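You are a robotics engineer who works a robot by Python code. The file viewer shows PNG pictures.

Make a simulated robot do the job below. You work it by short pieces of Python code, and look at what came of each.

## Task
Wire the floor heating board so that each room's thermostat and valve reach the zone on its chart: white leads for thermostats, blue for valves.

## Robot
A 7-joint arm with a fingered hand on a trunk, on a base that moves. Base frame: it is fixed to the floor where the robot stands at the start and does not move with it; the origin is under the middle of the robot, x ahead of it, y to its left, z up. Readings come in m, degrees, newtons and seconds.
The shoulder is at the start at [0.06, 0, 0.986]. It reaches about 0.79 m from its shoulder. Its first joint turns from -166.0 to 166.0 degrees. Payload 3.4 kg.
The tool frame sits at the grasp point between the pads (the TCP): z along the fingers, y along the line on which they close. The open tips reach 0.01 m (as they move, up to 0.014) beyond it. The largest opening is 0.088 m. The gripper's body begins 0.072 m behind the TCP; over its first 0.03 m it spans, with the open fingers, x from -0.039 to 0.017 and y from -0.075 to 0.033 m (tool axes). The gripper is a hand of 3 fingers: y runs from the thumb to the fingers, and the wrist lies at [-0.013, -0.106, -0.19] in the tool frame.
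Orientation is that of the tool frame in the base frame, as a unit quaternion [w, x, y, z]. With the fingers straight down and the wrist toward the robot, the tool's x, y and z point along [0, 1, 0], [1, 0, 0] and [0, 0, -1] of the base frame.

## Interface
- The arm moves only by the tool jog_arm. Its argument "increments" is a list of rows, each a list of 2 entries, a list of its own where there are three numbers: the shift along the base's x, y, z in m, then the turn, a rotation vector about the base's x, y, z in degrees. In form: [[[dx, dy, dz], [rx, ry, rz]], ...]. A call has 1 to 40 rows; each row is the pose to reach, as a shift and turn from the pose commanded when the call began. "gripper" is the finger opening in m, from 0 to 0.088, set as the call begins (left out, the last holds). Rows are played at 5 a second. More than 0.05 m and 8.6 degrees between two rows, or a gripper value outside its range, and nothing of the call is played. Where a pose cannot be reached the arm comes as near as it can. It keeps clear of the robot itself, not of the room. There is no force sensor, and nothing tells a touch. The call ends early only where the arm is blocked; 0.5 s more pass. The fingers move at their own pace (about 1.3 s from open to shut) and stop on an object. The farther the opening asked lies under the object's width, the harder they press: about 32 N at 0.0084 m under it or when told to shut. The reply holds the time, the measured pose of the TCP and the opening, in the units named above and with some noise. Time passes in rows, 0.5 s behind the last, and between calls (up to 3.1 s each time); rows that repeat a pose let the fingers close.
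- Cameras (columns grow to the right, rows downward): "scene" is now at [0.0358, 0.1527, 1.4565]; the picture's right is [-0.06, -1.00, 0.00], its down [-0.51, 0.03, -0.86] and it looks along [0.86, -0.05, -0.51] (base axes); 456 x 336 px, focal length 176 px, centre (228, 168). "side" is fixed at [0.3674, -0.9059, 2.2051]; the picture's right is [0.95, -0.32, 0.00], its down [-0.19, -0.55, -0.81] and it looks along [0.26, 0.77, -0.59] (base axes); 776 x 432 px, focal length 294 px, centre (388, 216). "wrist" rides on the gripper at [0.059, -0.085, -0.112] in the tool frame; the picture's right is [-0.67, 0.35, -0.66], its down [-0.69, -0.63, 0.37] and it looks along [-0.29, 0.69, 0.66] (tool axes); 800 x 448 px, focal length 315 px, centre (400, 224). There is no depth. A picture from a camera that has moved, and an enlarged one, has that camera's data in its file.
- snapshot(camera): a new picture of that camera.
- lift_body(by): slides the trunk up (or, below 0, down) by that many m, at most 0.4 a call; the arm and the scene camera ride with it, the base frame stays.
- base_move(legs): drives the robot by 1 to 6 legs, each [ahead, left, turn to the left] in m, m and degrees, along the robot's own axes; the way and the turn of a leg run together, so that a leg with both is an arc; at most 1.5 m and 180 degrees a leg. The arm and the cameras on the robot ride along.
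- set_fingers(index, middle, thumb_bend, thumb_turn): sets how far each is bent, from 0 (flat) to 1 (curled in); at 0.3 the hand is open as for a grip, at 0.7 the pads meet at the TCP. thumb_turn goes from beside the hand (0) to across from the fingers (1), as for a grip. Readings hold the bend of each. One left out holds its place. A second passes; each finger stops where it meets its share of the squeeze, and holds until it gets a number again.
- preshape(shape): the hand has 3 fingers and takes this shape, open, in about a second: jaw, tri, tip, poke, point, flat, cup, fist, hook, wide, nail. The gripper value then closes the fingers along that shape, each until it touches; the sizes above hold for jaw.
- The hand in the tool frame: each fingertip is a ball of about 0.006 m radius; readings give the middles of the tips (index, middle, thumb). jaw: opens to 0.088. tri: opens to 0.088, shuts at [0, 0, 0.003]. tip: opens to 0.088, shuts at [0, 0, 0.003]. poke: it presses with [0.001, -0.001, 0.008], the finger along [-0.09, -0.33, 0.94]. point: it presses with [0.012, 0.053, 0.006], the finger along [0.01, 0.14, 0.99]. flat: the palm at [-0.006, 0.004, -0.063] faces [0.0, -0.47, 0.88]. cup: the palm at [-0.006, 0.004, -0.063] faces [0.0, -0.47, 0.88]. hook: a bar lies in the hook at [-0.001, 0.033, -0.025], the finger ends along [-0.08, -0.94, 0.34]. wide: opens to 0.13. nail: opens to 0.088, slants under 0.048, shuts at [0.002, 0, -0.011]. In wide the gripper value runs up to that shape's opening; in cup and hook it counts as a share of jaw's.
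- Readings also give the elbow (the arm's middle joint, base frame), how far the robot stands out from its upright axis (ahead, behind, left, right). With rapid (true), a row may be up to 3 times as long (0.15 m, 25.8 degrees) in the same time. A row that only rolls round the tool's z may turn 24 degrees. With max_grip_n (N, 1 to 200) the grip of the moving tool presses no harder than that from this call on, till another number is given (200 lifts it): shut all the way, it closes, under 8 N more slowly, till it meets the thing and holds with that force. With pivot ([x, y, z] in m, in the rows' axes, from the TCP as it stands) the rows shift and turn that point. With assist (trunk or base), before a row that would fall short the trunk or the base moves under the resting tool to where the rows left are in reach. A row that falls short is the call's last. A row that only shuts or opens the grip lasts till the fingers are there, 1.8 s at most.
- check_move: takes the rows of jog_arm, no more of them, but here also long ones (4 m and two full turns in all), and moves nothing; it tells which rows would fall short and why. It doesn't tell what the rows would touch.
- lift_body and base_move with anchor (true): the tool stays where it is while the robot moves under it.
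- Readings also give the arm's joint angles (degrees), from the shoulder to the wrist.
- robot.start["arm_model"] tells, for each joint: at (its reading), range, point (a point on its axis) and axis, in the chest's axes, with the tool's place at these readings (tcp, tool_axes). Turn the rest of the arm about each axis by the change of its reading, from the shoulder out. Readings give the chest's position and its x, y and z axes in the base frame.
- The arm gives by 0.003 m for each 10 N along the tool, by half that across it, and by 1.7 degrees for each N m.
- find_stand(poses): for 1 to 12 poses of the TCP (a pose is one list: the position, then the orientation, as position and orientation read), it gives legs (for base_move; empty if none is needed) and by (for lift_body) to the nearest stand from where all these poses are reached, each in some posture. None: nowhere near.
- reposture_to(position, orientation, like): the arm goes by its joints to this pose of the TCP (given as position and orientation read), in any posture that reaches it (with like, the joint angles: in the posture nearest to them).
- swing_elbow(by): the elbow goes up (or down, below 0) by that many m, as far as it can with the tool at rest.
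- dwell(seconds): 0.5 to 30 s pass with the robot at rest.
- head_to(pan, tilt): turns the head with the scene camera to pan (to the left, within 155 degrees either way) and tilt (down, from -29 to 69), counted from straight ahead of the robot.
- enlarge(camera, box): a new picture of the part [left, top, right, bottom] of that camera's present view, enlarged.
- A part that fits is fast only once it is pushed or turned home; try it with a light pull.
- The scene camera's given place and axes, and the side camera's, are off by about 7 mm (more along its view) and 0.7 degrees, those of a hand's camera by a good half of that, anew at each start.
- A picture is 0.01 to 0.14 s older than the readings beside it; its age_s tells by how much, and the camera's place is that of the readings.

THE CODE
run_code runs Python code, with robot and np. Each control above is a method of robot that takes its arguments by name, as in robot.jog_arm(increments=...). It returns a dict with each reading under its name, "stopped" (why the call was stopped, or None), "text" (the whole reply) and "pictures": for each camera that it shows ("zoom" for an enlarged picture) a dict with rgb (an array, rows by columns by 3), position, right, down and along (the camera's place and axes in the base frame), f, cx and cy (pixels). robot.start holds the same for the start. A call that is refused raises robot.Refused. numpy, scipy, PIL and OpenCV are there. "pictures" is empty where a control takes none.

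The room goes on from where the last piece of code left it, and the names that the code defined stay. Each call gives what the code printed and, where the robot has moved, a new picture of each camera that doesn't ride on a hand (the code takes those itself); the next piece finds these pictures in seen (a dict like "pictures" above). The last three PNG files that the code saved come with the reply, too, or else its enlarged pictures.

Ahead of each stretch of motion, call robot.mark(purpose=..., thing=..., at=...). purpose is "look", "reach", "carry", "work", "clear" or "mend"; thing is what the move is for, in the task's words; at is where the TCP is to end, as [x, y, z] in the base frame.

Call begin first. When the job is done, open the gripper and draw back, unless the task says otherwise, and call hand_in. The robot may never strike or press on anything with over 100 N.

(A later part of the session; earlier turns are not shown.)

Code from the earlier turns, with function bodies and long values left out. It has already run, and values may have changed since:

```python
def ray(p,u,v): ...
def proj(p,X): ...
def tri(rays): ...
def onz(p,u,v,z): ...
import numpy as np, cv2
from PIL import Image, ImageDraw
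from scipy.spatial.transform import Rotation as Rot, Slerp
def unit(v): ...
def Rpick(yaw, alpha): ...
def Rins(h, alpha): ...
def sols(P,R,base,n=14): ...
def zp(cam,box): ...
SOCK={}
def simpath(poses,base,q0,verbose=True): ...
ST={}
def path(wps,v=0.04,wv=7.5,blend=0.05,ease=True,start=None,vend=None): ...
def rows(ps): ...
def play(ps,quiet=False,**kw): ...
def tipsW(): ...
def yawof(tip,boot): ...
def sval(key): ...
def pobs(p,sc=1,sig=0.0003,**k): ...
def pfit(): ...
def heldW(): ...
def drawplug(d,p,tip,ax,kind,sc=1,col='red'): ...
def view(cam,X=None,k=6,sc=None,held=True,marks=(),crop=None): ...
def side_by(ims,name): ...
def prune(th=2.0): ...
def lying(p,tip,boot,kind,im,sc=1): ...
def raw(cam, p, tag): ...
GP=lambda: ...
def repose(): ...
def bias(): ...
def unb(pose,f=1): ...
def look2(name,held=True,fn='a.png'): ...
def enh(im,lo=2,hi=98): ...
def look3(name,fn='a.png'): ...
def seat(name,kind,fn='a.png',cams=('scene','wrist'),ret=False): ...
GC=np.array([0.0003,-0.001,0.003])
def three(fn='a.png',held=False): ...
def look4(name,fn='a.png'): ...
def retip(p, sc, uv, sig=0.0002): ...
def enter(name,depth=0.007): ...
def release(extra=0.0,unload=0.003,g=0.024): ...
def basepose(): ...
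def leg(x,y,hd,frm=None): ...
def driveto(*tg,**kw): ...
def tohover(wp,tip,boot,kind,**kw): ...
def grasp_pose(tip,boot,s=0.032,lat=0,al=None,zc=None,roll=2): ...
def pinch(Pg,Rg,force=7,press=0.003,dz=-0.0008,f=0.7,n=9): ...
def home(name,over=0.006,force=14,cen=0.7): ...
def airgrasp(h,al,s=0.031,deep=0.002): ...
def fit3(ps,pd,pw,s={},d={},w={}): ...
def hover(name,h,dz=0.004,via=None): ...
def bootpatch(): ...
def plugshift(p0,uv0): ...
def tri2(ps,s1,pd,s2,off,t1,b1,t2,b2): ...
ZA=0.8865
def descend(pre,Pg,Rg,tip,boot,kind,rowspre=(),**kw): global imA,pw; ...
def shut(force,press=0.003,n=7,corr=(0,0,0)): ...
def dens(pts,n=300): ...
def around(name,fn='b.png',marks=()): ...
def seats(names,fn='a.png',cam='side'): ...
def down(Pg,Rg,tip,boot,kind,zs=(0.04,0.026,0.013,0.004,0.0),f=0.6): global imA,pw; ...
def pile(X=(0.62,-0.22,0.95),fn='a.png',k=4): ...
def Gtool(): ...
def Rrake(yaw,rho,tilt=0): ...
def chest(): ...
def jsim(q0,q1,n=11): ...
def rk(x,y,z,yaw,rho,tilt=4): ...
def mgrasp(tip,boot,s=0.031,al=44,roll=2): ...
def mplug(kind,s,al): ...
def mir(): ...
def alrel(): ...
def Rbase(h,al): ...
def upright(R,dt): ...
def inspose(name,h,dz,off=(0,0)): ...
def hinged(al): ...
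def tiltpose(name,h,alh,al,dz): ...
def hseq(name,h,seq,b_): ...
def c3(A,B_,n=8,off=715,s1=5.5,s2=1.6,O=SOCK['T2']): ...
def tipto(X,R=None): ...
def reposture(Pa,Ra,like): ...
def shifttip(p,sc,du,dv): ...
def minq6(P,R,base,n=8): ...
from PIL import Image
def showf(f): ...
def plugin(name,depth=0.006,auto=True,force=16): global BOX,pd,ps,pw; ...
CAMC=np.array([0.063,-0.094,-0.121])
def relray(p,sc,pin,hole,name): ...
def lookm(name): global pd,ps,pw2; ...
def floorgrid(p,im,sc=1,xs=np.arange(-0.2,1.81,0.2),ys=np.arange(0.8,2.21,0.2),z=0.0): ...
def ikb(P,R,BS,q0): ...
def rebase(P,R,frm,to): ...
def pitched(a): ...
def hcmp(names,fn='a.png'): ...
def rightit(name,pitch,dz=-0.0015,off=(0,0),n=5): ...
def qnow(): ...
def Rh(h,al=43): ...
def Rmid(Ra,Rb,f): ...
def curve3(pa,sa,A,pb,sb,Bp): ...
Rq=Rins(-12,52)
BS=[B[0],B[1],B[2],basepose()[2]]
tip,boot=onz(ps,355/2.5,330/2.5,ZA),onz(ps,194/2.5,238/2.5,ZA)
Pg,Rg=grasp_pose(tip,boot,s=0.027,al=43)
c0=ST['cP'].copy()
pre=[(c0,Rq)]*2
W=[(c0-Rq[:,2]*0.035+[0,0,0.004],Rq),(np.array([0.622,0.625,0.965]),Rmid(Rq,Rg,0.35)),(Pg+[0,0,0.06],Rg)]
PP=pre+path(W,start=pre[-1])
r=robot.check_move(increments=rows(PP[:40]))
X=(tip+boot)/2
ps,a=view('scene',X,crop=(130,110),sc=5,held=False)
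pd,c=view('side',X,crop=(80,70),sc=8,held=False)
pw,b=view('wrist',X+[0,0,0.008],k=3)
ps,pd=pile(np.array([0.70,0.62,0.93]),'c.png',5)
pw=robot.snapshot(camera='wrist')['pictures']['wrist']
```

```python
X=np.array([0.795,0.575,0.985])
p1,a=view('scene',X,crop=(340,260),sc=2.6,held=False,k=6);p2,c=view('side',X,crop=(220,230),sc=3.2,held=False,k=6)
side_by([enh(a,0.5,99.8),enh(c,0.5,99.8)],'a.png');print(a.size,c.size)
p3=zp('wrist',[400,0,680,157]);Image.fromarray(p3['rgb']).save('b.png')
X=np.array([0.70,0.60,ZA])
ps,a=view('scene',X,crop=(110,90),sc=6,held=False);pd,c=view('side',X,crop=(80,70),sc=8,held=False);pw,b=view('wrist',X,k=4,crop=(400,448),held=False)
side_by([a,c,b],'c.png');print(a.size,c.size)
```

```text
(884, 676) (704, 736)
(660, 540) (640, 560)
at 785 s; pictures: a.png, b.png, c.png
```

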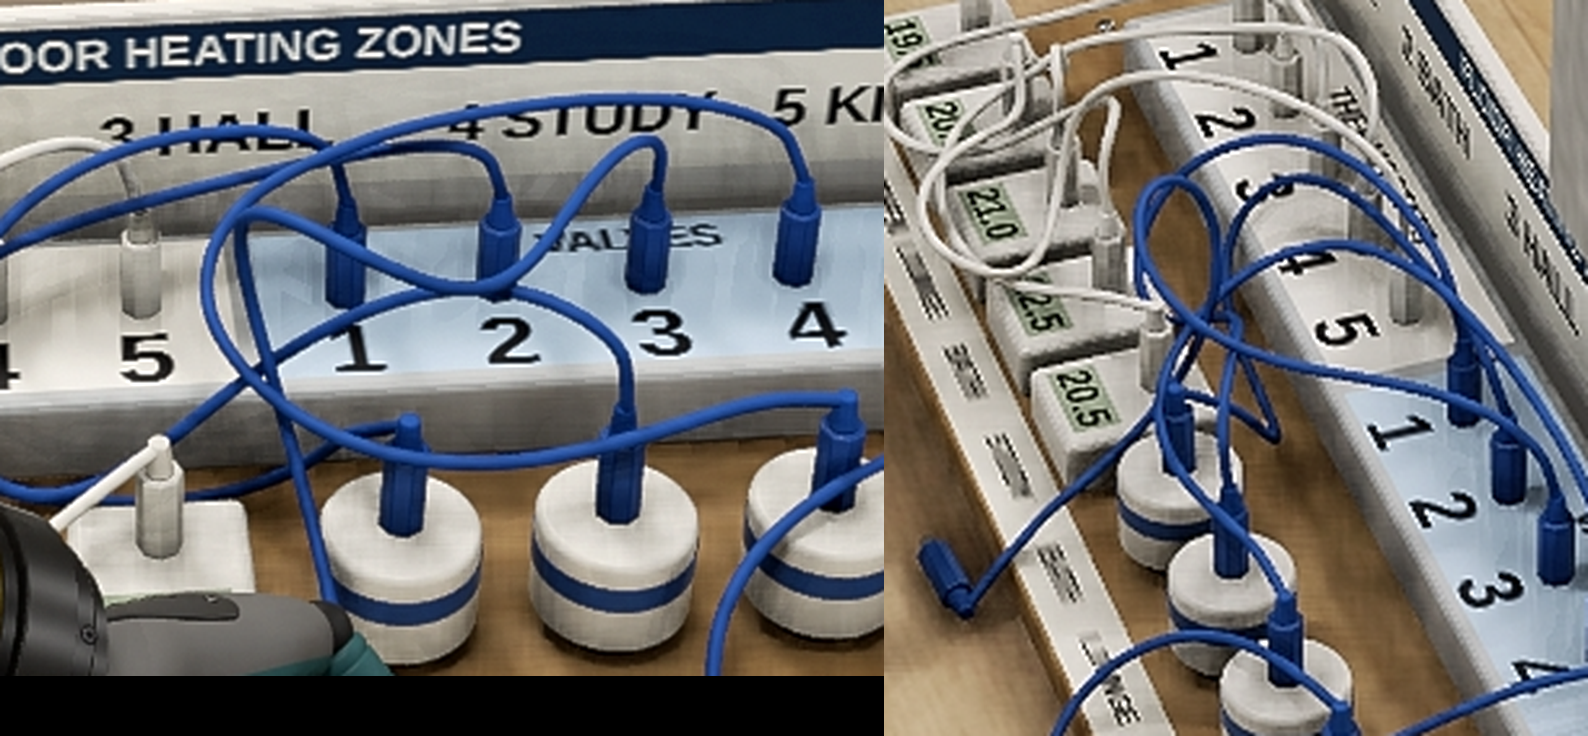

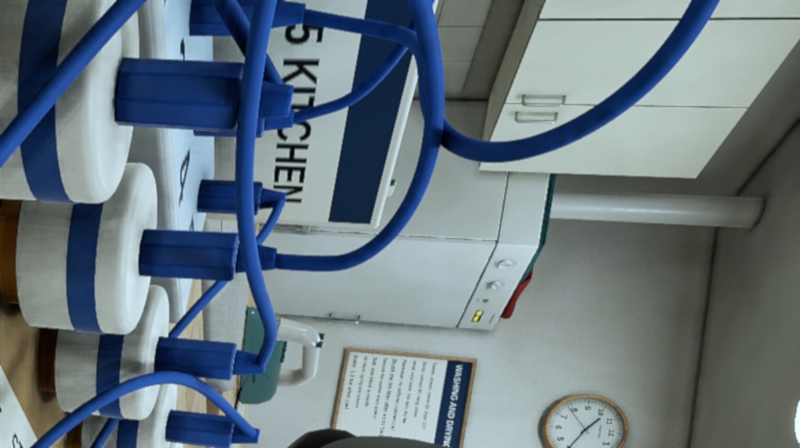

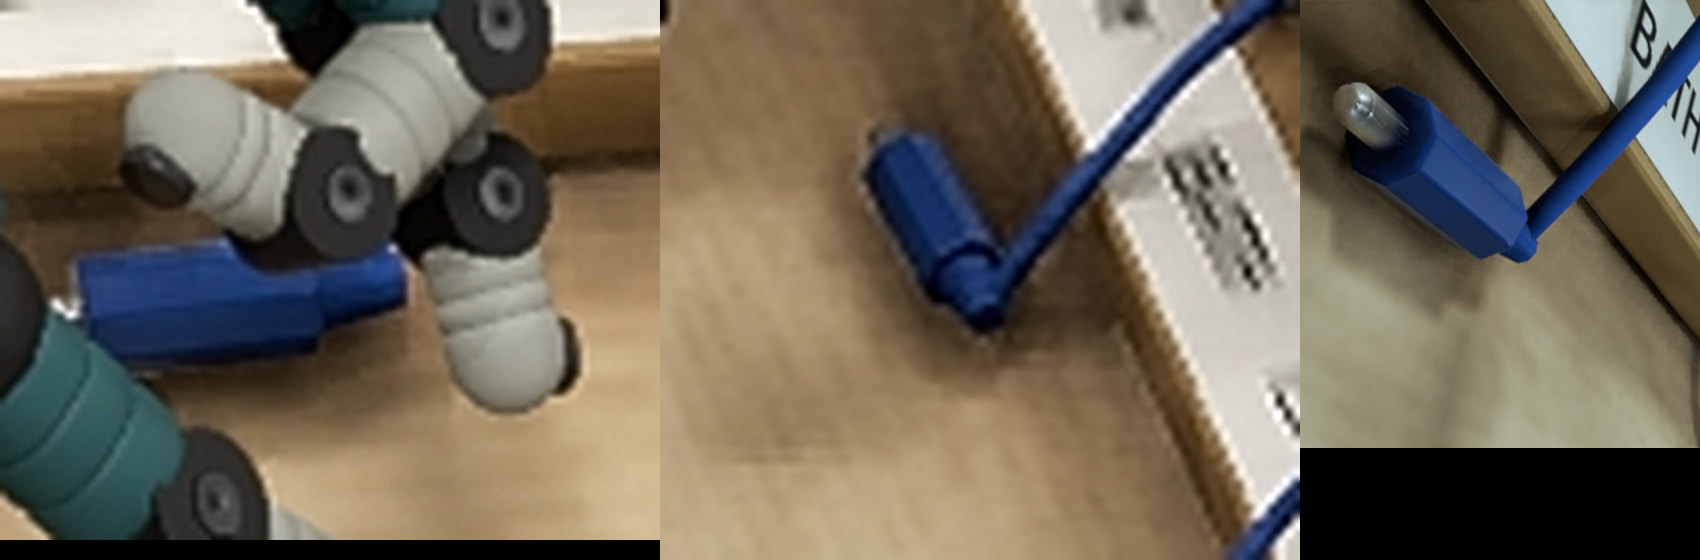

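```python
bt,e=tri([ray(ps,404/6,276/6),ray(pd,(986-660)/8,311/8)]);print('boot',bt,e)
tp,e=tri([ray(pd,(878-660)/8,138/8),ray(pw,1353-1300,101)]);print('tip',tp,e)
tipw=onz(pw,53,101,ZA);print(tipw)
fr=onz(ps,80/6,312/6,ZA);print('front of body',fr, 'boot',onz(ps,404/6,276/6,ZA))
print('face',onz(ps,100/6,200/6,0.8805),onz(ps,620/6,168/6,0.8805),onz(ps,50/6,85/6,0.899),onz(ps,620/6,45/6,0.899))
C5=curve3(p1,2.6,[(650,143),(580,210),(540,262),(480,287),(400,272),(330,238),(260,212)],p2,3.2,[(1555-884,505),(1530-884,440),(1480-884,410),(1400-884,382),(1300-884,360),(1220-884,335),(1170-884,295),(1142-884,240),(1150-884,200),(1175-884,182)])
C6=curve3(p1,2.6,[(242,250),(255,320),(280,410),(305,510),(328,590)],p2,3.2,[(1175-884,182),(1205-884,200),(1218-884,250),(1210-884,310),(1185-884,370),(1150-884,420),(1100-884,465),(1040-884,515),(975-884,595)])
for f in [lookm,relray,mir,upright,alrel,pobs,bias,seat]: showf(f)
```

```text
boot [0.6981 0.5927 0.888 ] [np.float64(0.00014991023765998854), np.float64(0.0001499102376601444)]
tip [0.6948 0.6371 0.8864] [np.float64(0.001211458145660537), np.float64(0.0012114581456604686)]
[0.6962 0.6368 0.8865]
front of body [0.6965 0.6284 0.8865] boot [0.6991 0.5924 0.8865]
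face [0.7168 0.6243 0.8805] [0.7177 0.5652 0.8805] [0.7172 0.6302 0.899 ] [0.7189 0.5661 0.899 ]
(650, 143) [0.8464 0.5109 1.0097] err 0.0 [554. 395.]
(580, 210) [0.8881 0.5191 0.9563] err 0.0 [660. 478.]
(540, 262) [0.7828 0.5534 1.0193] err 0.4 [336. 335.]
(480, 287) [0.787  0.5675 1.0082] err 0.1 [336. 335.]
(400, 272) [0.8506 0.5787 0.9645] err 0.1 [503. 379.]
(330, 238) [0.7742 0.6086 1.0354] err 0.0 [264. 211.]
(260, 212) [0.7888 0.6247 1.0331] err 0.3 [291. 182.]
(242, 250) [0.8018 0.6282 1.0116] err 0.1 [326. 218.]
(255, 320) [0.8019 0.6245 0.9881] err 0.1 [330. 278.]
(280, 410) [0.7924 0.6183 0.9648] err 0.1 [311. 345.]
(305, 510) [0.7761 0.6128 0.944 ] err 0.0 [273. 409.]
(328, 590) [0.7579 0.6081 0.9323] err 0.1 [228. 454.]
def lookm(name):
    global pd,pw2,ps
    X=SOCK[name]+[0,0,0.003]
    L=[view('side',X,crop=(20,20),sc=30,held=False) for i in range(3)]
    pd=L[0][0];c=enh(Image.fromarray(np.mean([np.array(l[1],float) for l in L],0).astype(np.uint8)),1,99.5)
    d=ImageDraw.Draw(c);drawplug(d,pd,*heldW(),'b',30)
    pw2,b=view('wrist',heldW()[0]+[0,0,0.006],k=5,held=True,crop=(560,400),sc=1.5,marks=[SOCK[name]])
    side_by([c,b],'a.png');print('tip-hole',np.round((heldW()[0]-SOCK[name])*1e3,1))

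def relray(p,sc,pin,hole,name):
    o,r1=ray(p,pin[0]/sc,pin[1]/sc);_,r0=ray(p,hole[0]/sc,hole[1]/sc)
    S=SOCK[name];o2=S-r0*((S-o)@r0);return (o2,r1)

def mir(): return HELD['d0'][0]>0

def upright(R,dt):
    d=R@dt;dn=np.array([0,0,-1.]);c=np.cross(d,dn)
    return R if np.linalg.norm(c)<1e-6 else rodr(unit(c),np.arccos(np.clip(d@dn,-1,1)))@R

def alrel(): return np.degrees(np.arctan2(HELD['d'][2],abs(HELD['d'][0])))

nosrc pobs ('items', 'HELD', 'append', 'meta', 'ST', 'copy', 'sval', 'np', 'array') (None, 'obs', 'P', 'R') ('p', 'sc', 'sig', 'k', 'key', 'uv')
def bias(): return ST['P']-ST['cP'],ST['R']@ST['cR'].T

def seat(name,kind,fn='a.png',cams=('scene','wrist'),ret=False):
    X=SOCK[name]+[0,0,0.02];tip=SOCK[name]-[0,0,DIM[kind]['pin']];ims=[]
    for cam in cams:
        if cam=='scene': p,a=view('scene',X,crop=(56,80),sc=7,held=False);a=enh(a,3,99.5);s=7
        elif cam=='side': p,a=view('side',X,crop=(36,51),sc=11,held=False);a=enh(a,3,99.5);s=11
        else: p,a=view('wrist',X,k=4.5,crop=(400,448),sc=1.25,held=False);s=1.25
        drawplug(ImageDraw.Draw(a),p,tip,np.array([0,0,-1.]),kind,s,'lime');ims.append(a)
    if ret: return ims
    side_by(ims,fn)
at 785 s; pictures: none, as the robot has not moved
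```

```python
tip=np.array([0.6960,0.6378,ZA]);boot=np.array([0.6987,0.5923,ZA]);print(yawof(tip,boot))
Pm,Rm=mgrasp(tip,boot,0.027,43);print(Pm,np.round(Rm,2),'wrist',Pm+Rm@[-0.013,-0.106,-0.19],'cam',Pm+Rm@CAMC)
B,C=chest();BS=[B[0],B[1],B[2],basepose()[2]];print(BS,qnow())
S=sols(Pm,Rm,BS,30)
for s in S: print(s)
dm=np.array([np.cos(np.radians(43)),0,np.sin(np.radians(43))])
for h in (10,20,30):
    R5=Rpick(h,47);P5=SOCK['V5']+[0,0,0.004]-R5@(GC+dm*0.027);print(h,P5,R5@dm)
    for s in sols(P5,R5,BS,14): print('   ',s)
```

```text
93.39598695791123
[0.6987 0.6086 0.8885] [[-0.07  1.   -0.01]
 [ 0.73  0.06  0.68]
 [ 0.68  0.03 -0.73]] wrist [0.5966 0.4633 1.0148] cam [0.6025 0.5664 1.0166]
[np.float64(0.1799), np.float64(0.5219), np.float64(0.9868), np.float64(-0.9410245656690183)] [ 99.9 -49.4 110.9  87.8 -10.4  76.8  42.7]
([-24, 25, -36, 116, 96, 53, -68], [0.37, 0.55, 1.21])
([28, 22, 22, 116, -98, -36, 112], [0.36, 0.47, 1.22])
([-106, -81, -89, 116, -77, 31, 50], [0.34, 0.28, 1.03])
([67, 45, 70, 116, 25, 13, -30], [0.34, 0.35, 1.16])
([10, 21, 2, 116, 87, 41, -69], [0.36, 0.5, 1.22])
([72, 59, 80, 116, -38, 15, 24], [0.34, 0.31, 1.11])
([-2, 21, -11, 116, -90, -45, 111], [0.37, 0.52, 1.22])
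([61, 37, 62, 116, 52, 18, -52], [0.35, 0.38, 1.18])
([1, 21, -8, 116, -90, -44, 111], [0.36, 0.51, 1.22])
([9, 21, 1, 116, 88, 42, -69], [0.36, 0.5, 1.22])
([12, 21, 4, 116, 87, 41, -69], [0.36, 0.5, 1.22])
([25, 22, 18, 116, -97, -37, 112], [0.36, 0.48, 1.22])
([65, 43, 68, 116, 35, 14, -38], [0.34, 0.36, 1.17])
([-107, -84, -88, 116, 100, -33, -129], [0.34, 0.28, 1.02])
([11, 21, 3, 116, 87, 41, -69], [0.36, 0.5, 1.22])
([-35, 29, -48, 116, -80, -58, 113], [0.38, 0.58, 1.2])
([-32, 28, -46, 116, 99, 57, -68], [0.38, 0.57, 1.21])
([44, 26, 40, 116, 75, 29, -66], [0.35, 0.44, 1.21])
([1, 21, -8, 116, -90, -44, 111], [0.36, 0.51, 1.22])
([-108, -59, -100, 116, -38, 15, 24], [0.34, 0.31, 1.11])
([72, 99, 99, 116, 88, -47, -128], [0.35, 0.28, 0.95])
10 [0.7786 0.3514 0.9718] [-0. -0. -1.]
    ([-114, -71, -96, 57, -18, 73, -132], [0.37, 0.31, 1.07])
    ([63, 88, 114, 57, -52, 82, -119], [0.38, 0.3, 1.01])
    ([20, 48, -27, 57, -104, -92, 15], [0.44, 0.43, 1.14])
    ([2, 72, -85, 57, -52, -115, 20], [0.49, 0.47, 1.07])
    ([64, 63, 69, 57, -1, 72, -139], [0.37, 0.32, 1.1])
    ([-116, -84, -74, 57, -44, 79, -122], [0.38, 0.3, 1.02])
    ([66, 72, 87, 57, 159, -73, 49], [0.37, 0.31, 1.06])
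    ([24, 47, -18, 57, -110, -89, 16], [0.43, 0.42, 1.14])
    ([-121, -55, -127, 57, -164, -73, 33], [0.38, 0.34, 1.12])
    ([21, 47, -24, 57, 74, 91, -165], [0.43, 0.43, 1.14])
    ([23, 47, -20, 57, -109, -90, 16], [0.43, 0.42, 1.14])
20 [0.7785 0.351  0.9718] [ 0. -0. -1.]
    ([-126, -74, -97, 37, -18, 90, -140], [0.41, 0.33, 1.05])
    ([53, 84, 110, 37, 134, -94, 47], [0.42, 0.33, 1.03])
    ([14, 70, -73, 37, -59, -115, 19], [0.47, 0.42, 1.06])
    ([54, 73, 81, 37, 164, -90, 39], [0.41, 0.33, 1.06])
    ([-126, -76, -91, 37, -24, 90, -139], [0.41, 0.33, 1.05])
    ([36, 57, 7, 37, -130, -95, 21], [0.43, 0.38, 1.1])
    ([31, 58, -9, 37, 63, 99, -161], [0.44, 0.39, 1.1])
    ([50, 64, 52, 37, 12, 89, -149], [0.42, 0.35, 1.08])
    ([14, 70, -73, 37, -59, -115, 19], [0.47, 0.42, 1.06])
    ([43, 59, 27, 37, 34, 92, -155], [0.42, 0.37, 1.09])
    ([-135, -60, -146, 37, -152, -91, 26], [0.42, 0.36, 1.09])
    ([-126, -73, -99, 37, -16, 90, -141], [0.41, 0.33, 1.06])
    ([41, 58, 20, 37, -140, -93, 23], [0.43, 0.37, 1.1])
30 [0.7785 0.3506 0.9718] [ 0.  0. -1.]
at 785 s; pictures: none, as the robot has not moved
```

```python
def ontool(p,u,v,xt):
    o,d=ray(p,u,v);o=ST['R'].T@(o-ST['P']);d=ST['R'].T@d;return o+d*(xt-o[0])/d[0]
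print('ball',ontool(ps,503/6,350/6,0.0)*1e3,'nail',ontool(ps,578/6,352/6,0.0)*1e3)
for xt in (-0.005,-0.007): print('DIP',ontool(ps,505/6,195/6,xt)*1e3)
print('mid DIP',ontool(ps,347/6,190/6,-0.015)*1e3,'mid PIP',ontool(ps,505/6,20/6,-0.018)*1e3)
print(ST['r']['fingertips'],ST['r']['bend'])
p4,a=view('side',ST['P']-ST['R'][:,2]*0.03,crop=(130,130),sc=6,held=False);p5,b=view('scene',ST['P']-ST['R'][:,2]*0.03,crop=(260,260),sc=3,held=False)
for p_,im,sc in ((p4,a,6),(p5,b,3)):
    d=ImageDraw.Draw(im)
    for y in (0.017,0.027,0.037,0.047):
        u0,v0=proj(p_,ST['P']+ST['R']@[0,y,0.003]);u1,v1=proj(p_,ST['P']+ST['R']@[0,y,-0.07]);d.line([u0*sc,v0*sc,u1*sc,v1*sc],fill='red')
    for z in (0.003,-0.017,-0.037,-0.057):
        u0,v0=proj(p_,ST['P']+ST['R']@[0,0.0,z]);u1,v1=proj(p_,ST['P']+ST['R']@[0,0.057,z]);d.line([u0*sc,v0*sc,u1*sc,v1*sc],fill='lime')
side_by([a,b],'a.png')
```

```text
ball [ 0.     16.3144  3.9599] nail [ 0.     23.463  10.5632]
DIP [-5.     23.6864 -7.759 ]
DIP [-7.     22.1589 -8.7465]
mid DIP [-15.       1.5332 -25.853 ] mid PIP [-18.      26.0144 -24.6773]
[[0.0, 0.0171, 0.0025], [-0.0067, -0.0039, -0.039], [0.0001, -0.0172, 0.0029]] [0.6, 0.93, 0.6, 1.0]
at 785 s; pictures: a.png
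```

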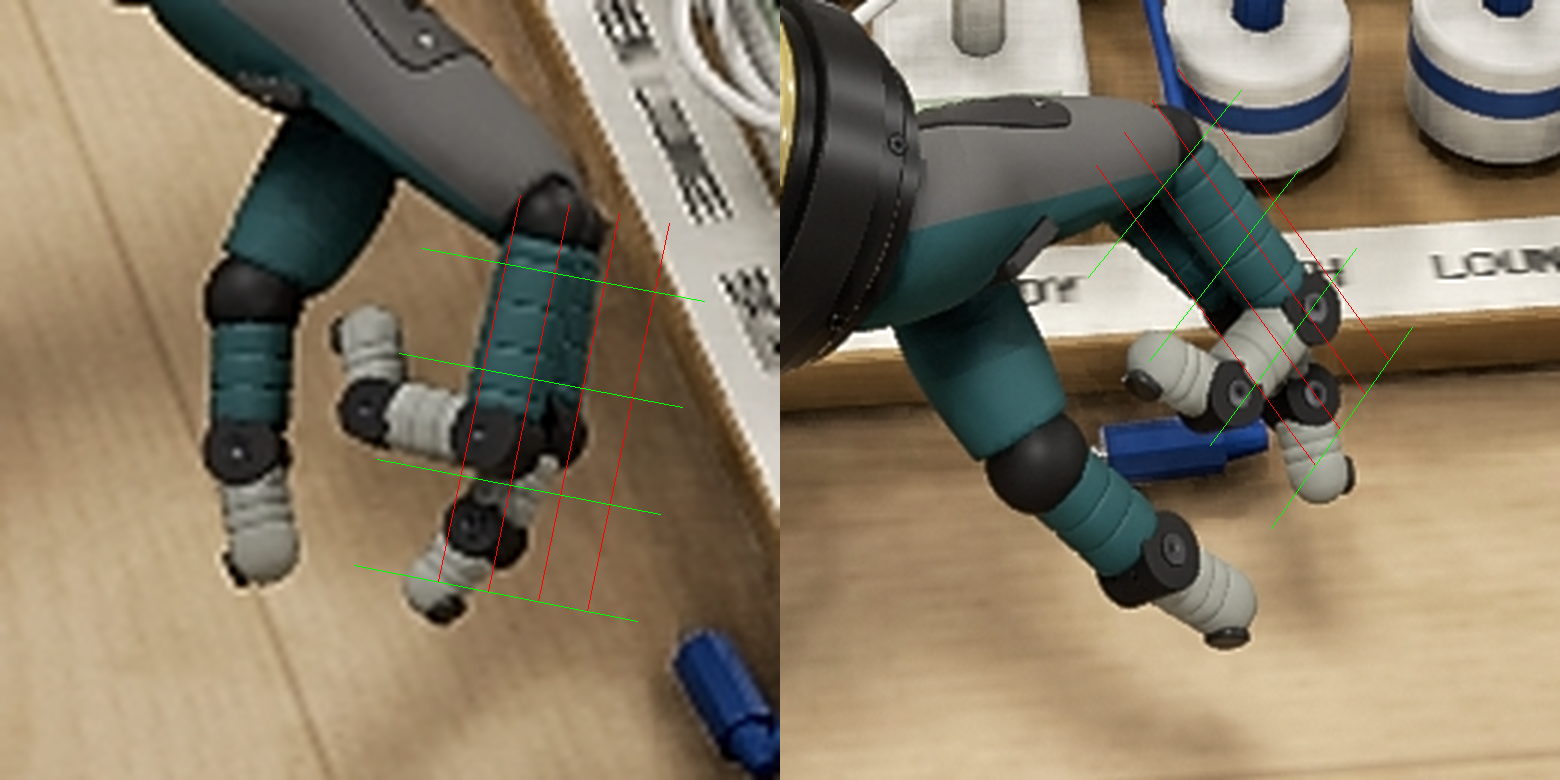

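```python
Rs=Rins(-22,65);TH=np.array([0.0,-0.031,0.003])
L0=np.array([0.7082,0.635,0.888])
Ps=L0-Rs@TH;print(Ps,'index',Ps+Rs@[0,0.031,0.003],'cam',Ps+Rs@CAMC,'wrist',Ps+Rs@[-0.013,-0.106,-0.19])
Rc=ST['cR'].copy()
W=[(np.array([0.655,0.606,0.962]),Rmid(Rc,Rs,0.6)),(Ps+[-0.004,0,0.035],Rs)]
q1,w=simpath([('w%d'%i,p,r) for i,(p,r) in enumerate(W)]+[('g',Ps,Rs)],BS,qnow())
PP=path(W)
for p,r in PP[::2]: print(np.round(p,3),'cam',np.round(p+r@CAMC,3))
r=robot.check_move(increments=rows(PP[:40]));print(r['text'])
```

```text
[0.6954 0.6067 0.8907] index [0.685  0.5775 0.888 ] cam [0.7362 0.6917 1.027 ] wrist [0.6497 0.7395 1.0574]
  w0         [100 -57  98  84   7  82  86] err 0.000 elbow [0.32 0.73 1.13]
  w1         [104 -63  98  84  19  78 122] err 0.000 elbow [0.33 0.74 1.1 ]
  g          [105 -66 102  85  20  75 124] err 0.000 elbow [0.34 0.74 1.09]
[0.63  0.605 0.95 ] cam [0.637 0.765 0.994]
[0.636 0.605 0.953] cam [0.66  0.76  1.009]
[0.643 0.606 0.956] cam [0.68  0.752 1.025]
[0.649 0.606 0.959] cam [0.696 0.741 1.043]
[0.658 0.606 0.958] cam [0.709 0.728 1.058]
[0.67  0.606 0.947] cam [0.721 0.714 1.062]
[0.683 0.607 0.934] cam [0.73  0.7   1.062]
[0.691 0.607 0.926] cam [0.732 0.692 1.062]
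every row is in reach
fingertips at the last pose, as now bent (base frame): [[0.685, 0.59, 0.923], [0.67, 0.617, 0.958], [0.698, 0.622, 0.923]]
at 785 s; pictures: scene, side
```

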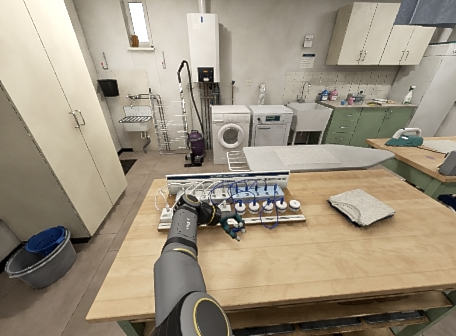

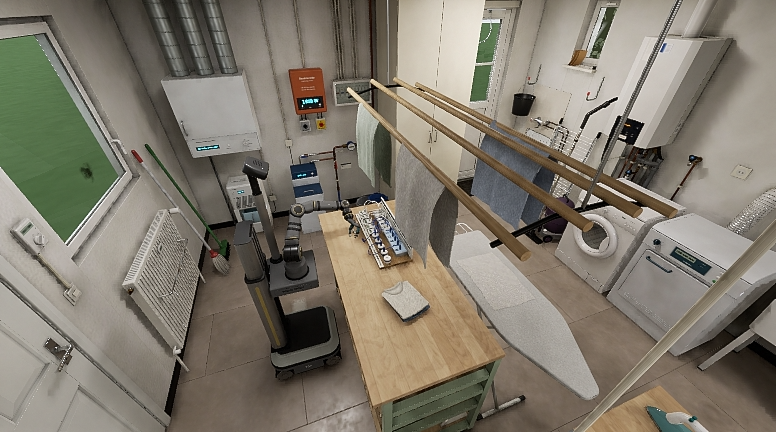

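```python
robot.mark(purpose="mend", thing="last blue lead's plug, back at the board's edge", at=[float(x) for x in Ps])
play(PP,gripper=0.05);print(ST['r']['fingertips'],np.round(tipsW(),4))
X=(tip+boot)/2
pw,b=view('wrist',X+[0,0,0.01],k=3,marks=[L0,[0.7172,0.63,0.899],[0.7172,0.61,0.899]]);lying(pw,tip,boot,'b',b)
pd,c=view('side',X+[0,0,0.01],crop=(90,90),sc=5,held=False);lying(pd,tip,boot,'b',c,5)
side_by([b,c],'a.png')
```

```text
t 788.4 P [0.6892 0.6062 0.9242] gap 0.0494 q [104 -64  97  84  20  78 121] | off mm [-2.2 -0.6 -1.5] deg [-0.2 -0.2 -0. ]
[[-0.0003, 0.031, 0.0029], [-0.0067, -0.0039, -0.039], [-0.0003, -0.031, 0.0025]] [[0.6785 0.5771 0.9215]
 [0.6697 0.6183 0.9566]
 [0.7016 0.6346 0.9218]]
at 788 s; pictures: scene, side, a.png
```

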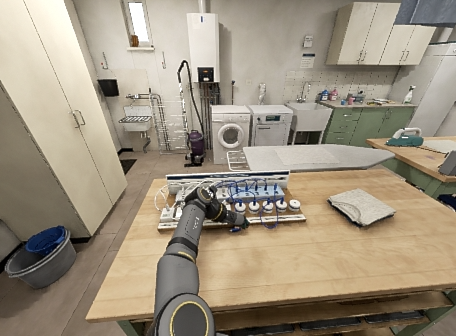

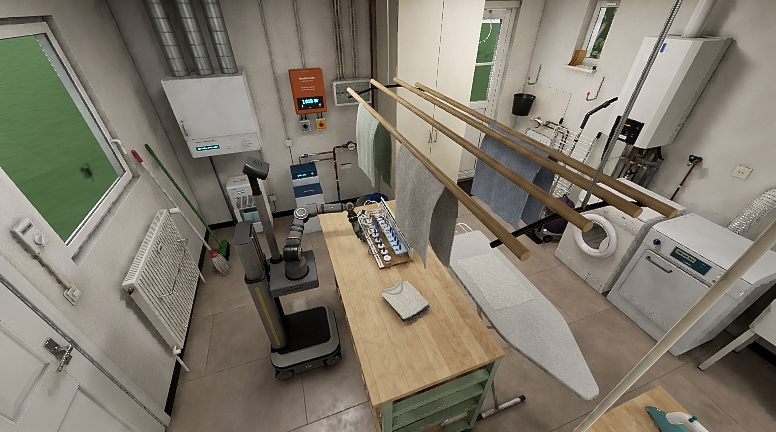

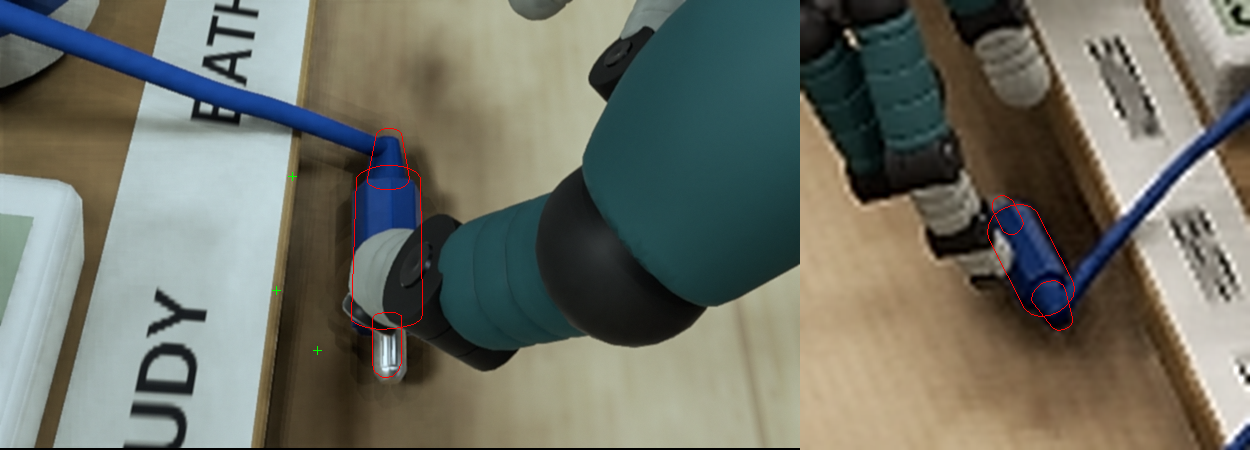

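```python
b_=np.array([-0.0021,-0.0005,-0.0008]);TH=np.array([-0.0003,-0.031,0.0027])
pts=[(0.705,0.6355,0.912),(0.7072,0.6355,0.901),(0.7075,0.6355,0.892),(0.7072,0.6355,0.8882),(0.7035,0.6355,0.8878),(0.697,0.6345,0.8878),(0.690,0.631,0.8878),(0.684,0.625,0.8878),(0.681,0.620,0.8878)]
play([(np.array(p)-Rs@TH-b_,Rs) for p in pts]);print(np.round(tipsW(),4))
X=np.array([0.688,0.605,ZA])
pw,b=view('wrist',X+[0,0,0.005],k=3,held=False)
pd,c=view('side',X+[0,0,0.005],crop=(70,64),sc=7,held=False)
side_by([b,c],'a.png')
```

```text
t 790.7 P [0.6698 0.592  0.8925] gap 0.0494 q [ 99 -65  98  94  22  71 121] | off mm [-0.9 -0.1  1.3] deg [-0.1 -0.4  0. ]
[[0.6591 0.5629 0.8897]
 [0.6501 0.6041 0.9249]
 [0.6823 0.621  0.8899]]
at 791 s; pictures: scene, side, a.png
```

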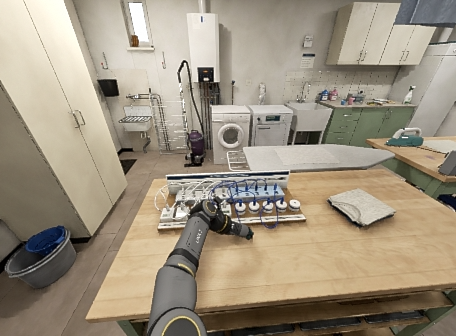

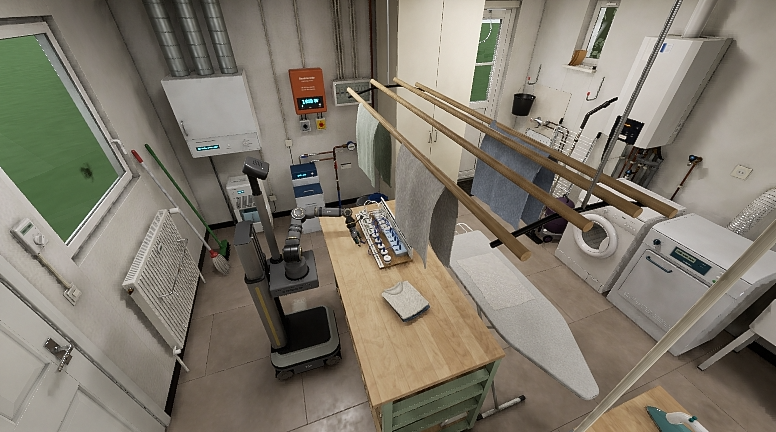

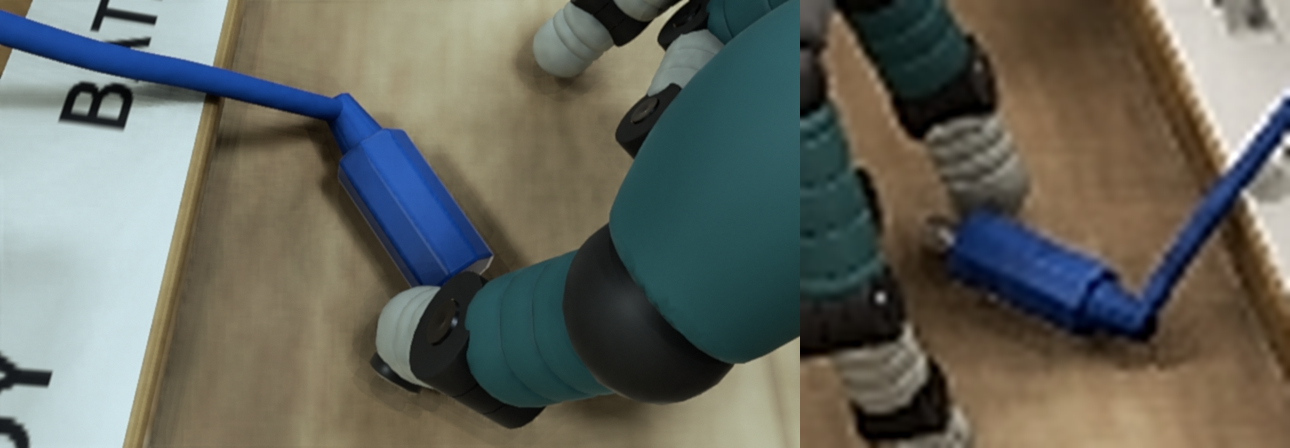

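```python
bt=onz(pw,337,103,ZA);fr=onz(pw,463,280,ZA);print(bt,fr,yawof(fr,bt),np.linalg.norm(fr-bt))
t2=onz(pd,(930-800)/7,231/7,ZA);b2=onz(pd,(1148-800)/7,326/7,ZA);print(t2,b2,yawof(t2,b2),np.linalg.norm(t2-b2))
d_=unit(unit(fr-bt)+unit(t2-b2));boot=(bt+b2)/2;tip=boot+d_*0.0455;print(tip,boot,yawof(tip,boot))
lying(pw,tip,boot,'b',b);lying(pd,tip,boot,'b',c,7);side_by([b,c],'a.png')
th=tipsW()[2]-tip;print('thumb s,lat',-th@d_,th@np.array([d_[1],-d_[0],0]))
```

```text
[0.6995 0.5817 0.8865] [0.6767 0.6101 0.8865] 128.78954860672738 0.03641970804618831
[0.6712 0.6164 0.8865] [0.6988 0.5823 0.8865] 128.96394721665686 0.04379268229907607
[0.6706 0.6174 0.8865] [0.6992 0.582  0.8865] 128.87674791169212
thumb s,lat 0.0045100402073366425 0.011361978785377942
at 791 s; pictures: a.png
```

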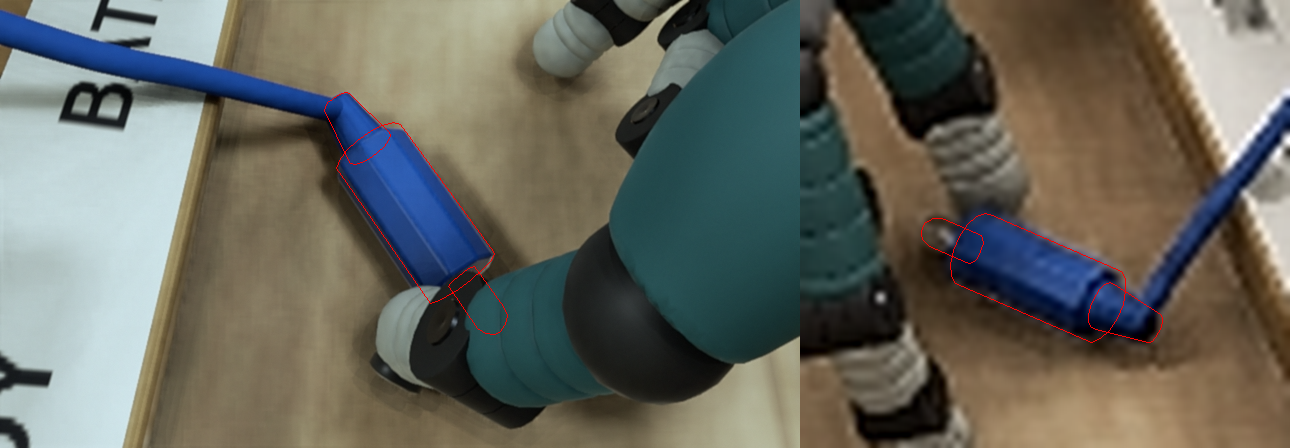

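```python
TH3=np.array([-0.0003,-0.021,0.0030]);b_=np.array([-0.0012,-0.0002,0.0008])
CoR=np.array([0.6945,0.588,0.8872]);Re=Rpick(-152,20)
print(np.degrees(np.linalg.norm(Rot.from_matrix(Re@Rs.T).as_rotvec())))
seq=[((0.6868,0.6215,0.888),0.0),((0.6905,0.617,0.8875),0.08)]
angs=[131,143,155,167,179,191,203,214]
for i,a_ in enumerate(angs): seq.append((CoR+0.0261*np.array([np.cos(np.radians(a_-28)),np.sin(np.radians(a_-28)),0]),0.08+0.92*(i+1)/len(angs)))
PP=[(np.array(p)-Rmid(Rs,Re,f)@TH3-b_,Rmid(Rs,Re,f)) for p,f in seq]
for p,r in PP: print(np.round(p,4),'idx',np.round(p+r@[0,0.021,0.003],4),'cam',np.round(p+r@CAMC,3))
r=robot.check_move(increments=rows(PP));print(r['text'])
```

```text
66.28378271594686
[0.6792 0.6026 0.89  ] idx [0.6725 0.5827 0.8873] cam [0.72  0.688 1.026]
[0.6844 0.5976 0.8901] idx [0.6789 0.5772 0.8879] cam [0.728 0.686 1.023]
[0.6848 0.5934 0.8905] idx [0.681  0.5726 0.8888] cam [0.732 0.687 1.019]
[0.6819 0.5913 0.891 ] idx [0.6801 0.5702 0.8896] cam [0.732 0.69  1.015]
[0.6797 0.5884 0.8912] idx [0.6797 0.5672 0.89  ] cam [0.731 0.692 1.01 ]
[0.6781 0.5848 0.8912] idx [0.68   0.5637 0.8901] cam [0.73  0.694 1.004]
[0.6773 0.5806 0.891 ] idx [0.6811 0.5598 0.8897] cam [0.729 0.695 0.999]
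[0.6775 0.5762 0.8906] idx [0.6831 0.5558 0.8889] cam [0.728 0.696 0.993]
[0.6787 0.5716 0.89  ] idx [0.686  0.5518 0.8878] cam [0.727 0.697 0.987]
[0.6808 0.5675 0.8891] idx [0.6897 0.5485 0.8863] cam [0.725 0.698 0.981]
every row is in reach
fingertips at the last pose, as now bent (base frame): [[0.694, 0.539, 0.886], [0.684, 0.572, 0.928], [0.664, 0.594, 0.886]]
at 791 s; pictures: scene, side
```

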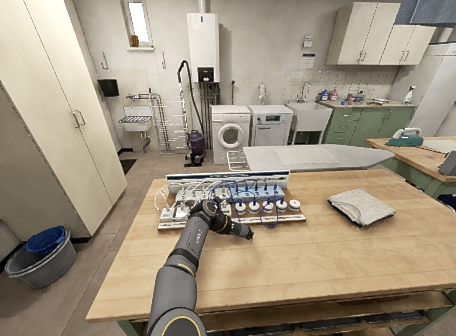

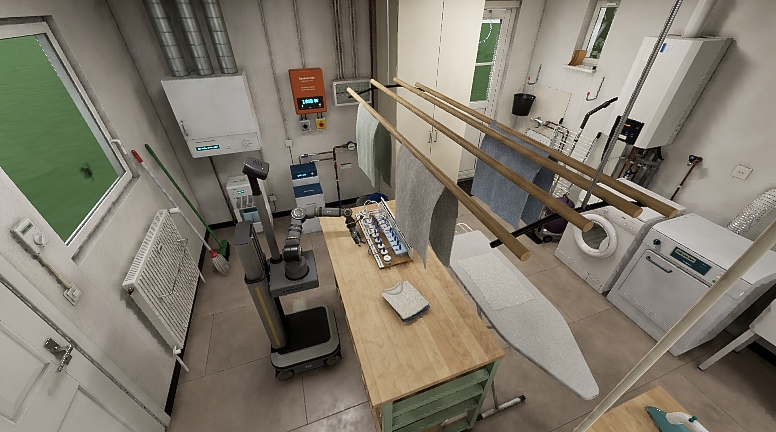

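```python
X=np.array([0.745,0.71,0.96]);cm=[PP[i][0]+PP[i][1]@CAMC for i in (5,9)]
p2,c=view('side',X,crop=(200,200),sc=3.5,held=False,k=6,marks=cm+[ST['P']+ST['R']@CAMC])
p3,b=view('wrist',X,k=1,held=False,marks=cm)
p1,a=view('scene',X,crop=(300,300),sc=2,held=False,marks=cm)
side_by([enh(c,0.5,99.8),b],'a.png');a.save('b.png')
```

```text
at 791 s; pictures: a.png, b.png
```

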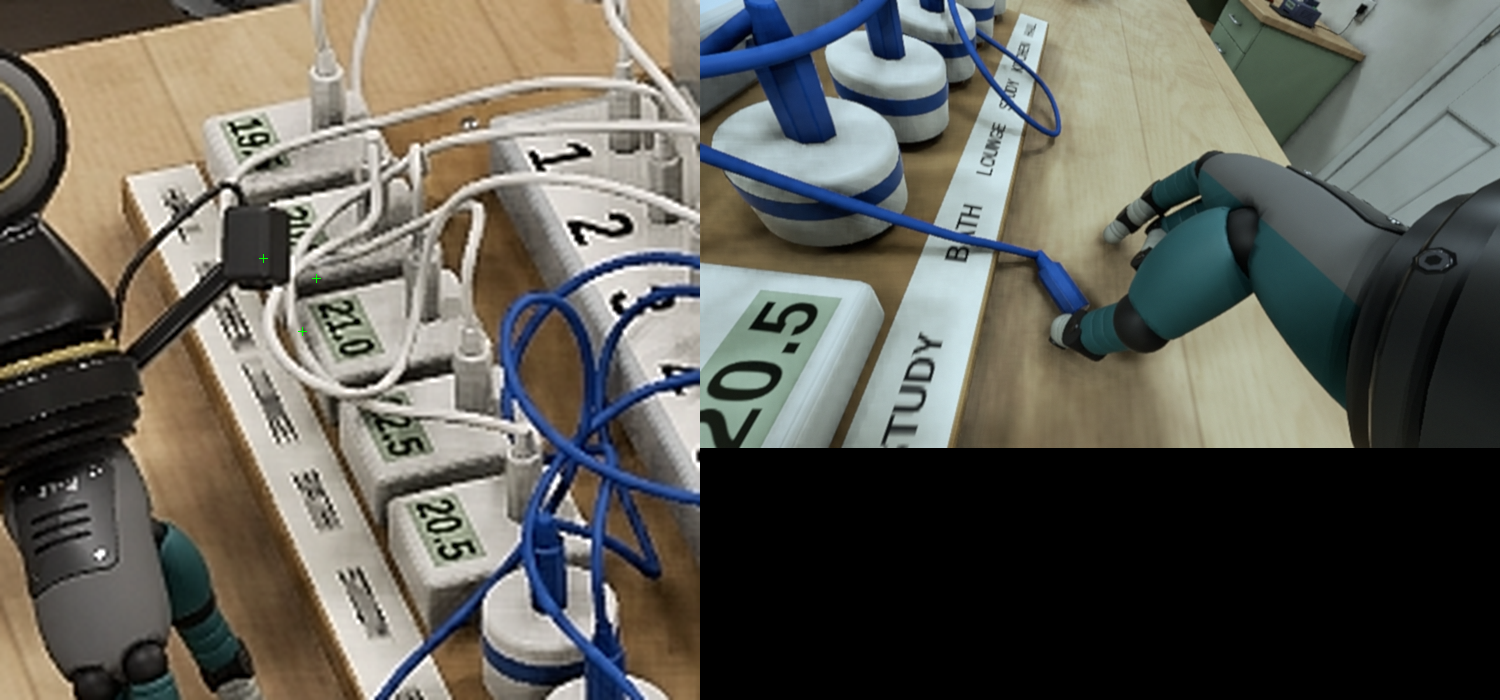

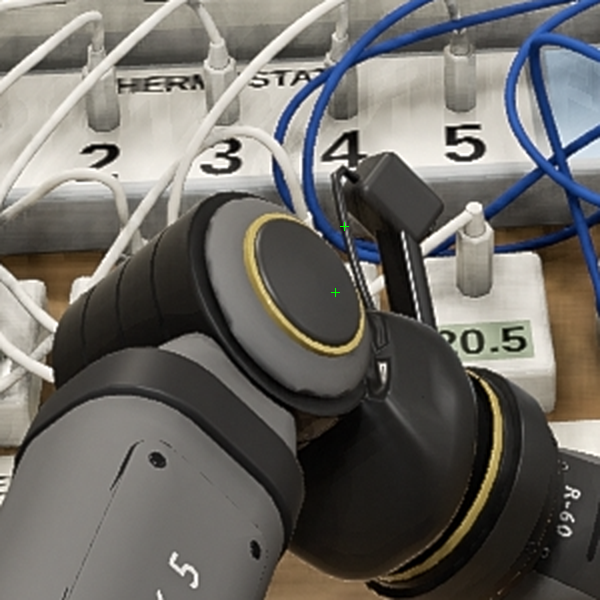

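```python
play(PP,gripper=0.03);print(ST['r']['fingertips'],np.round(tipsW(),4))
X=np.array([0.684,0.575,ZA])
pw,b=view('wrist',X+[0,0,0.005],k=3,held=False)
pd,c=view('side',X+[0,0,0.005],crop=(70,64),sc=7,held=False)
ps,a=view('scene',X+[0,0,0.005],crop=(100,90),sc=5,held=False)
side_by([b,c,a],'a.png');print(b.size,c.size)
```

```text
t 793.2 P [0.6789 0.5672 0.8897] gap 0.0303 q [117 -54 114  82   7  72  60] | off mm [-1.9 -0.3  0.6] deg [ 0.1  0.  -0.3]
[[0.0001, 0.0209, 0.003], [-0.0067, -0.0039, -0.039], [-0.0005, -0.022, 0.0018]] [[0.6878 0.5483 0.8869]
 [0.6833 0.5739 0.9287]
 [0.6677 0.5862 0.8882]]
(800, 448) (490, 448)
at 793 s; pictures: scene, side, a.png
```

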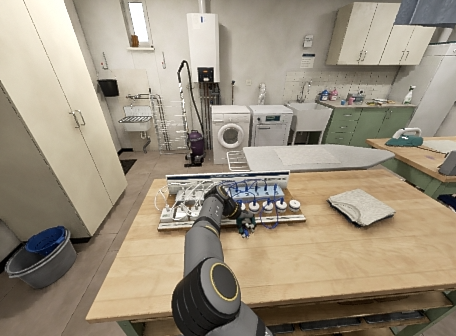

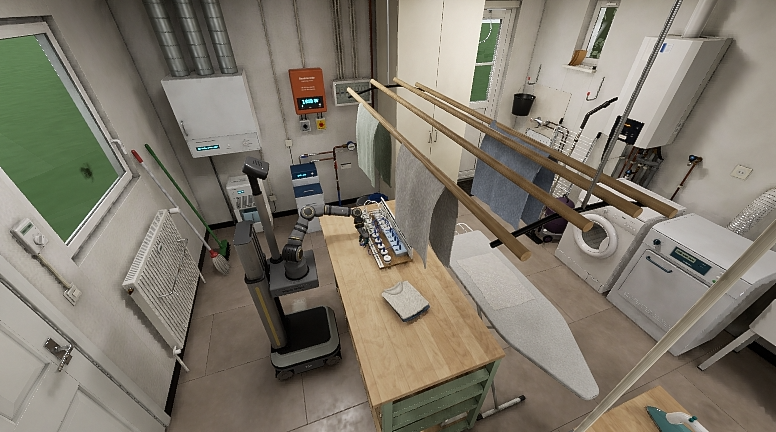

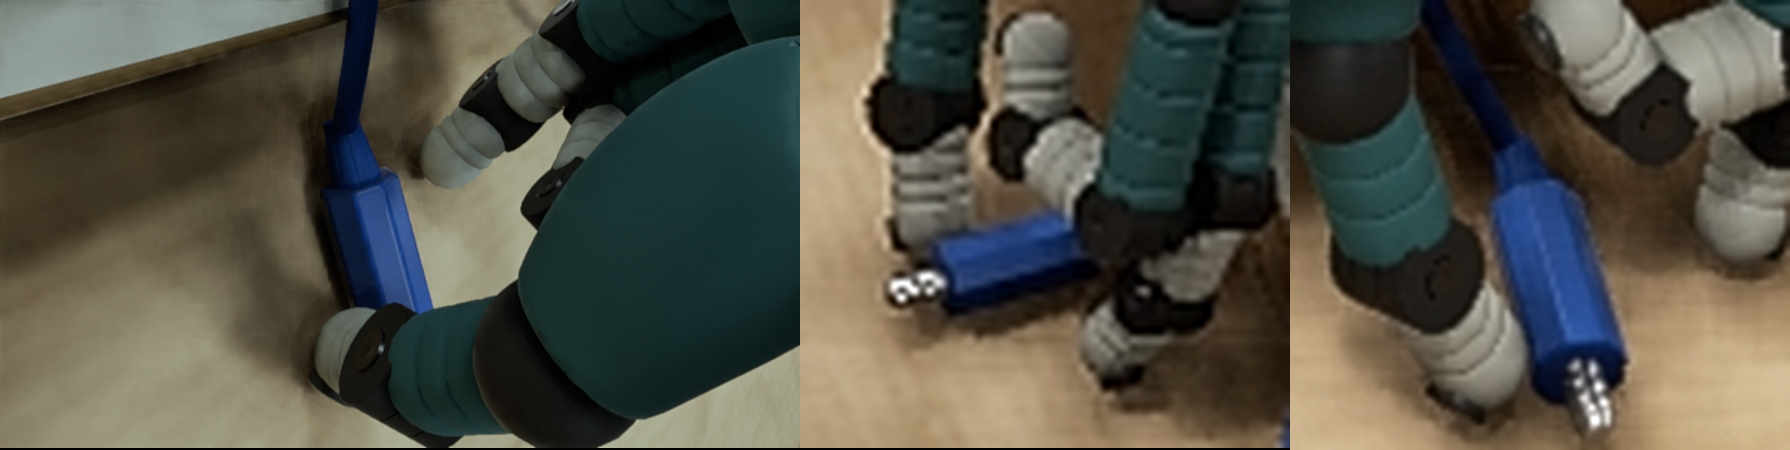

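```python
bt=onz(pw,342,128,ZA);b2=onz(ps,(1513-1290)/5,148/5,ZA);t2=onz(ps,(1598-1290)/5,428/5,ZA);t3=onz(pd,(888-800)/7,291/7,ZA);print(bt,b2,t2,t3)
boot=(bt+b2)/2;tip=(t2+t3)/2;print(yawof(tip,boot),np.linalg.norm(tip-boot))
d_=unit(tip-boot);mid=(tip+boot)/2;tip=mid+d_*0.023;boot=mid-d_*0.023
lying(pw,tip,boot,'b',b);lying(pd,tip,boot,'b',c,7);lying(ps,tip,boot,'b',a,5);side_by([b,c,a],'a.png')
th=tipsW()[2]-tip;print('thumb s,lat',-th@d_,th@np.array([d_[1],-d_[0],0]))
for al in (20,30,35,40):
    Pg,Rg=grasp_pose(tip,boot,s=0.027,al=al)
    print(al,Pg,'cam',Pg+Rg@CAMC,'wrist',Pg+Rg@[-0.013,-0.106,-0.19],'MCP',Pg+Rg@[0.003,0.027,-0.067],'DIP',Pg+Rg@[0,0.024,-0.0085])
```

```text
[0.7005 0.5778 0.8865] [0.7012 0.5759 0.8865] [0.6573 0.5717 0.8865] [0.6568 0.5732 0.8865]
-174.28084695908078 0.0440180850840404
thumb s,lat 0.012929809454627288 0.012602561420363251
20 [0.6838 0.5742 0.8895] cam [0.7742 0.6809 0.9783] wrist [0.7251 0.6912 1.0686] MCP [0.7119 0.5521 0.9523] DIP [0.689  0.5509 0.8983]
30 [0.6843 0.5743 0.8893] cam [0.7891 0.6817 0.9592] wrist [0.7564 0.694  1.0565] MCP [0.7227 0.553  0.9467] DIP [0.6909 0.5511 0.8975]
35 [0.6845 0.5743 0.8892] cam [0.7953 0.682  0.9488] wrist [0.7712 0.6951 1.0485] MCP [0.7277 0.5534 0.9432] DIP [0.6917 0.5511 0.897 ]
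40 [0.6847 0.5743 0.889 ] cam [0.8006 0.6821 0.9379] wrist [0.7853 0.6962 1.0391] MCP [0.7324 0.5537 0.9393] DIP [0.6925 0.5512 0.8964]
at 793 s; pictures: a.png
```

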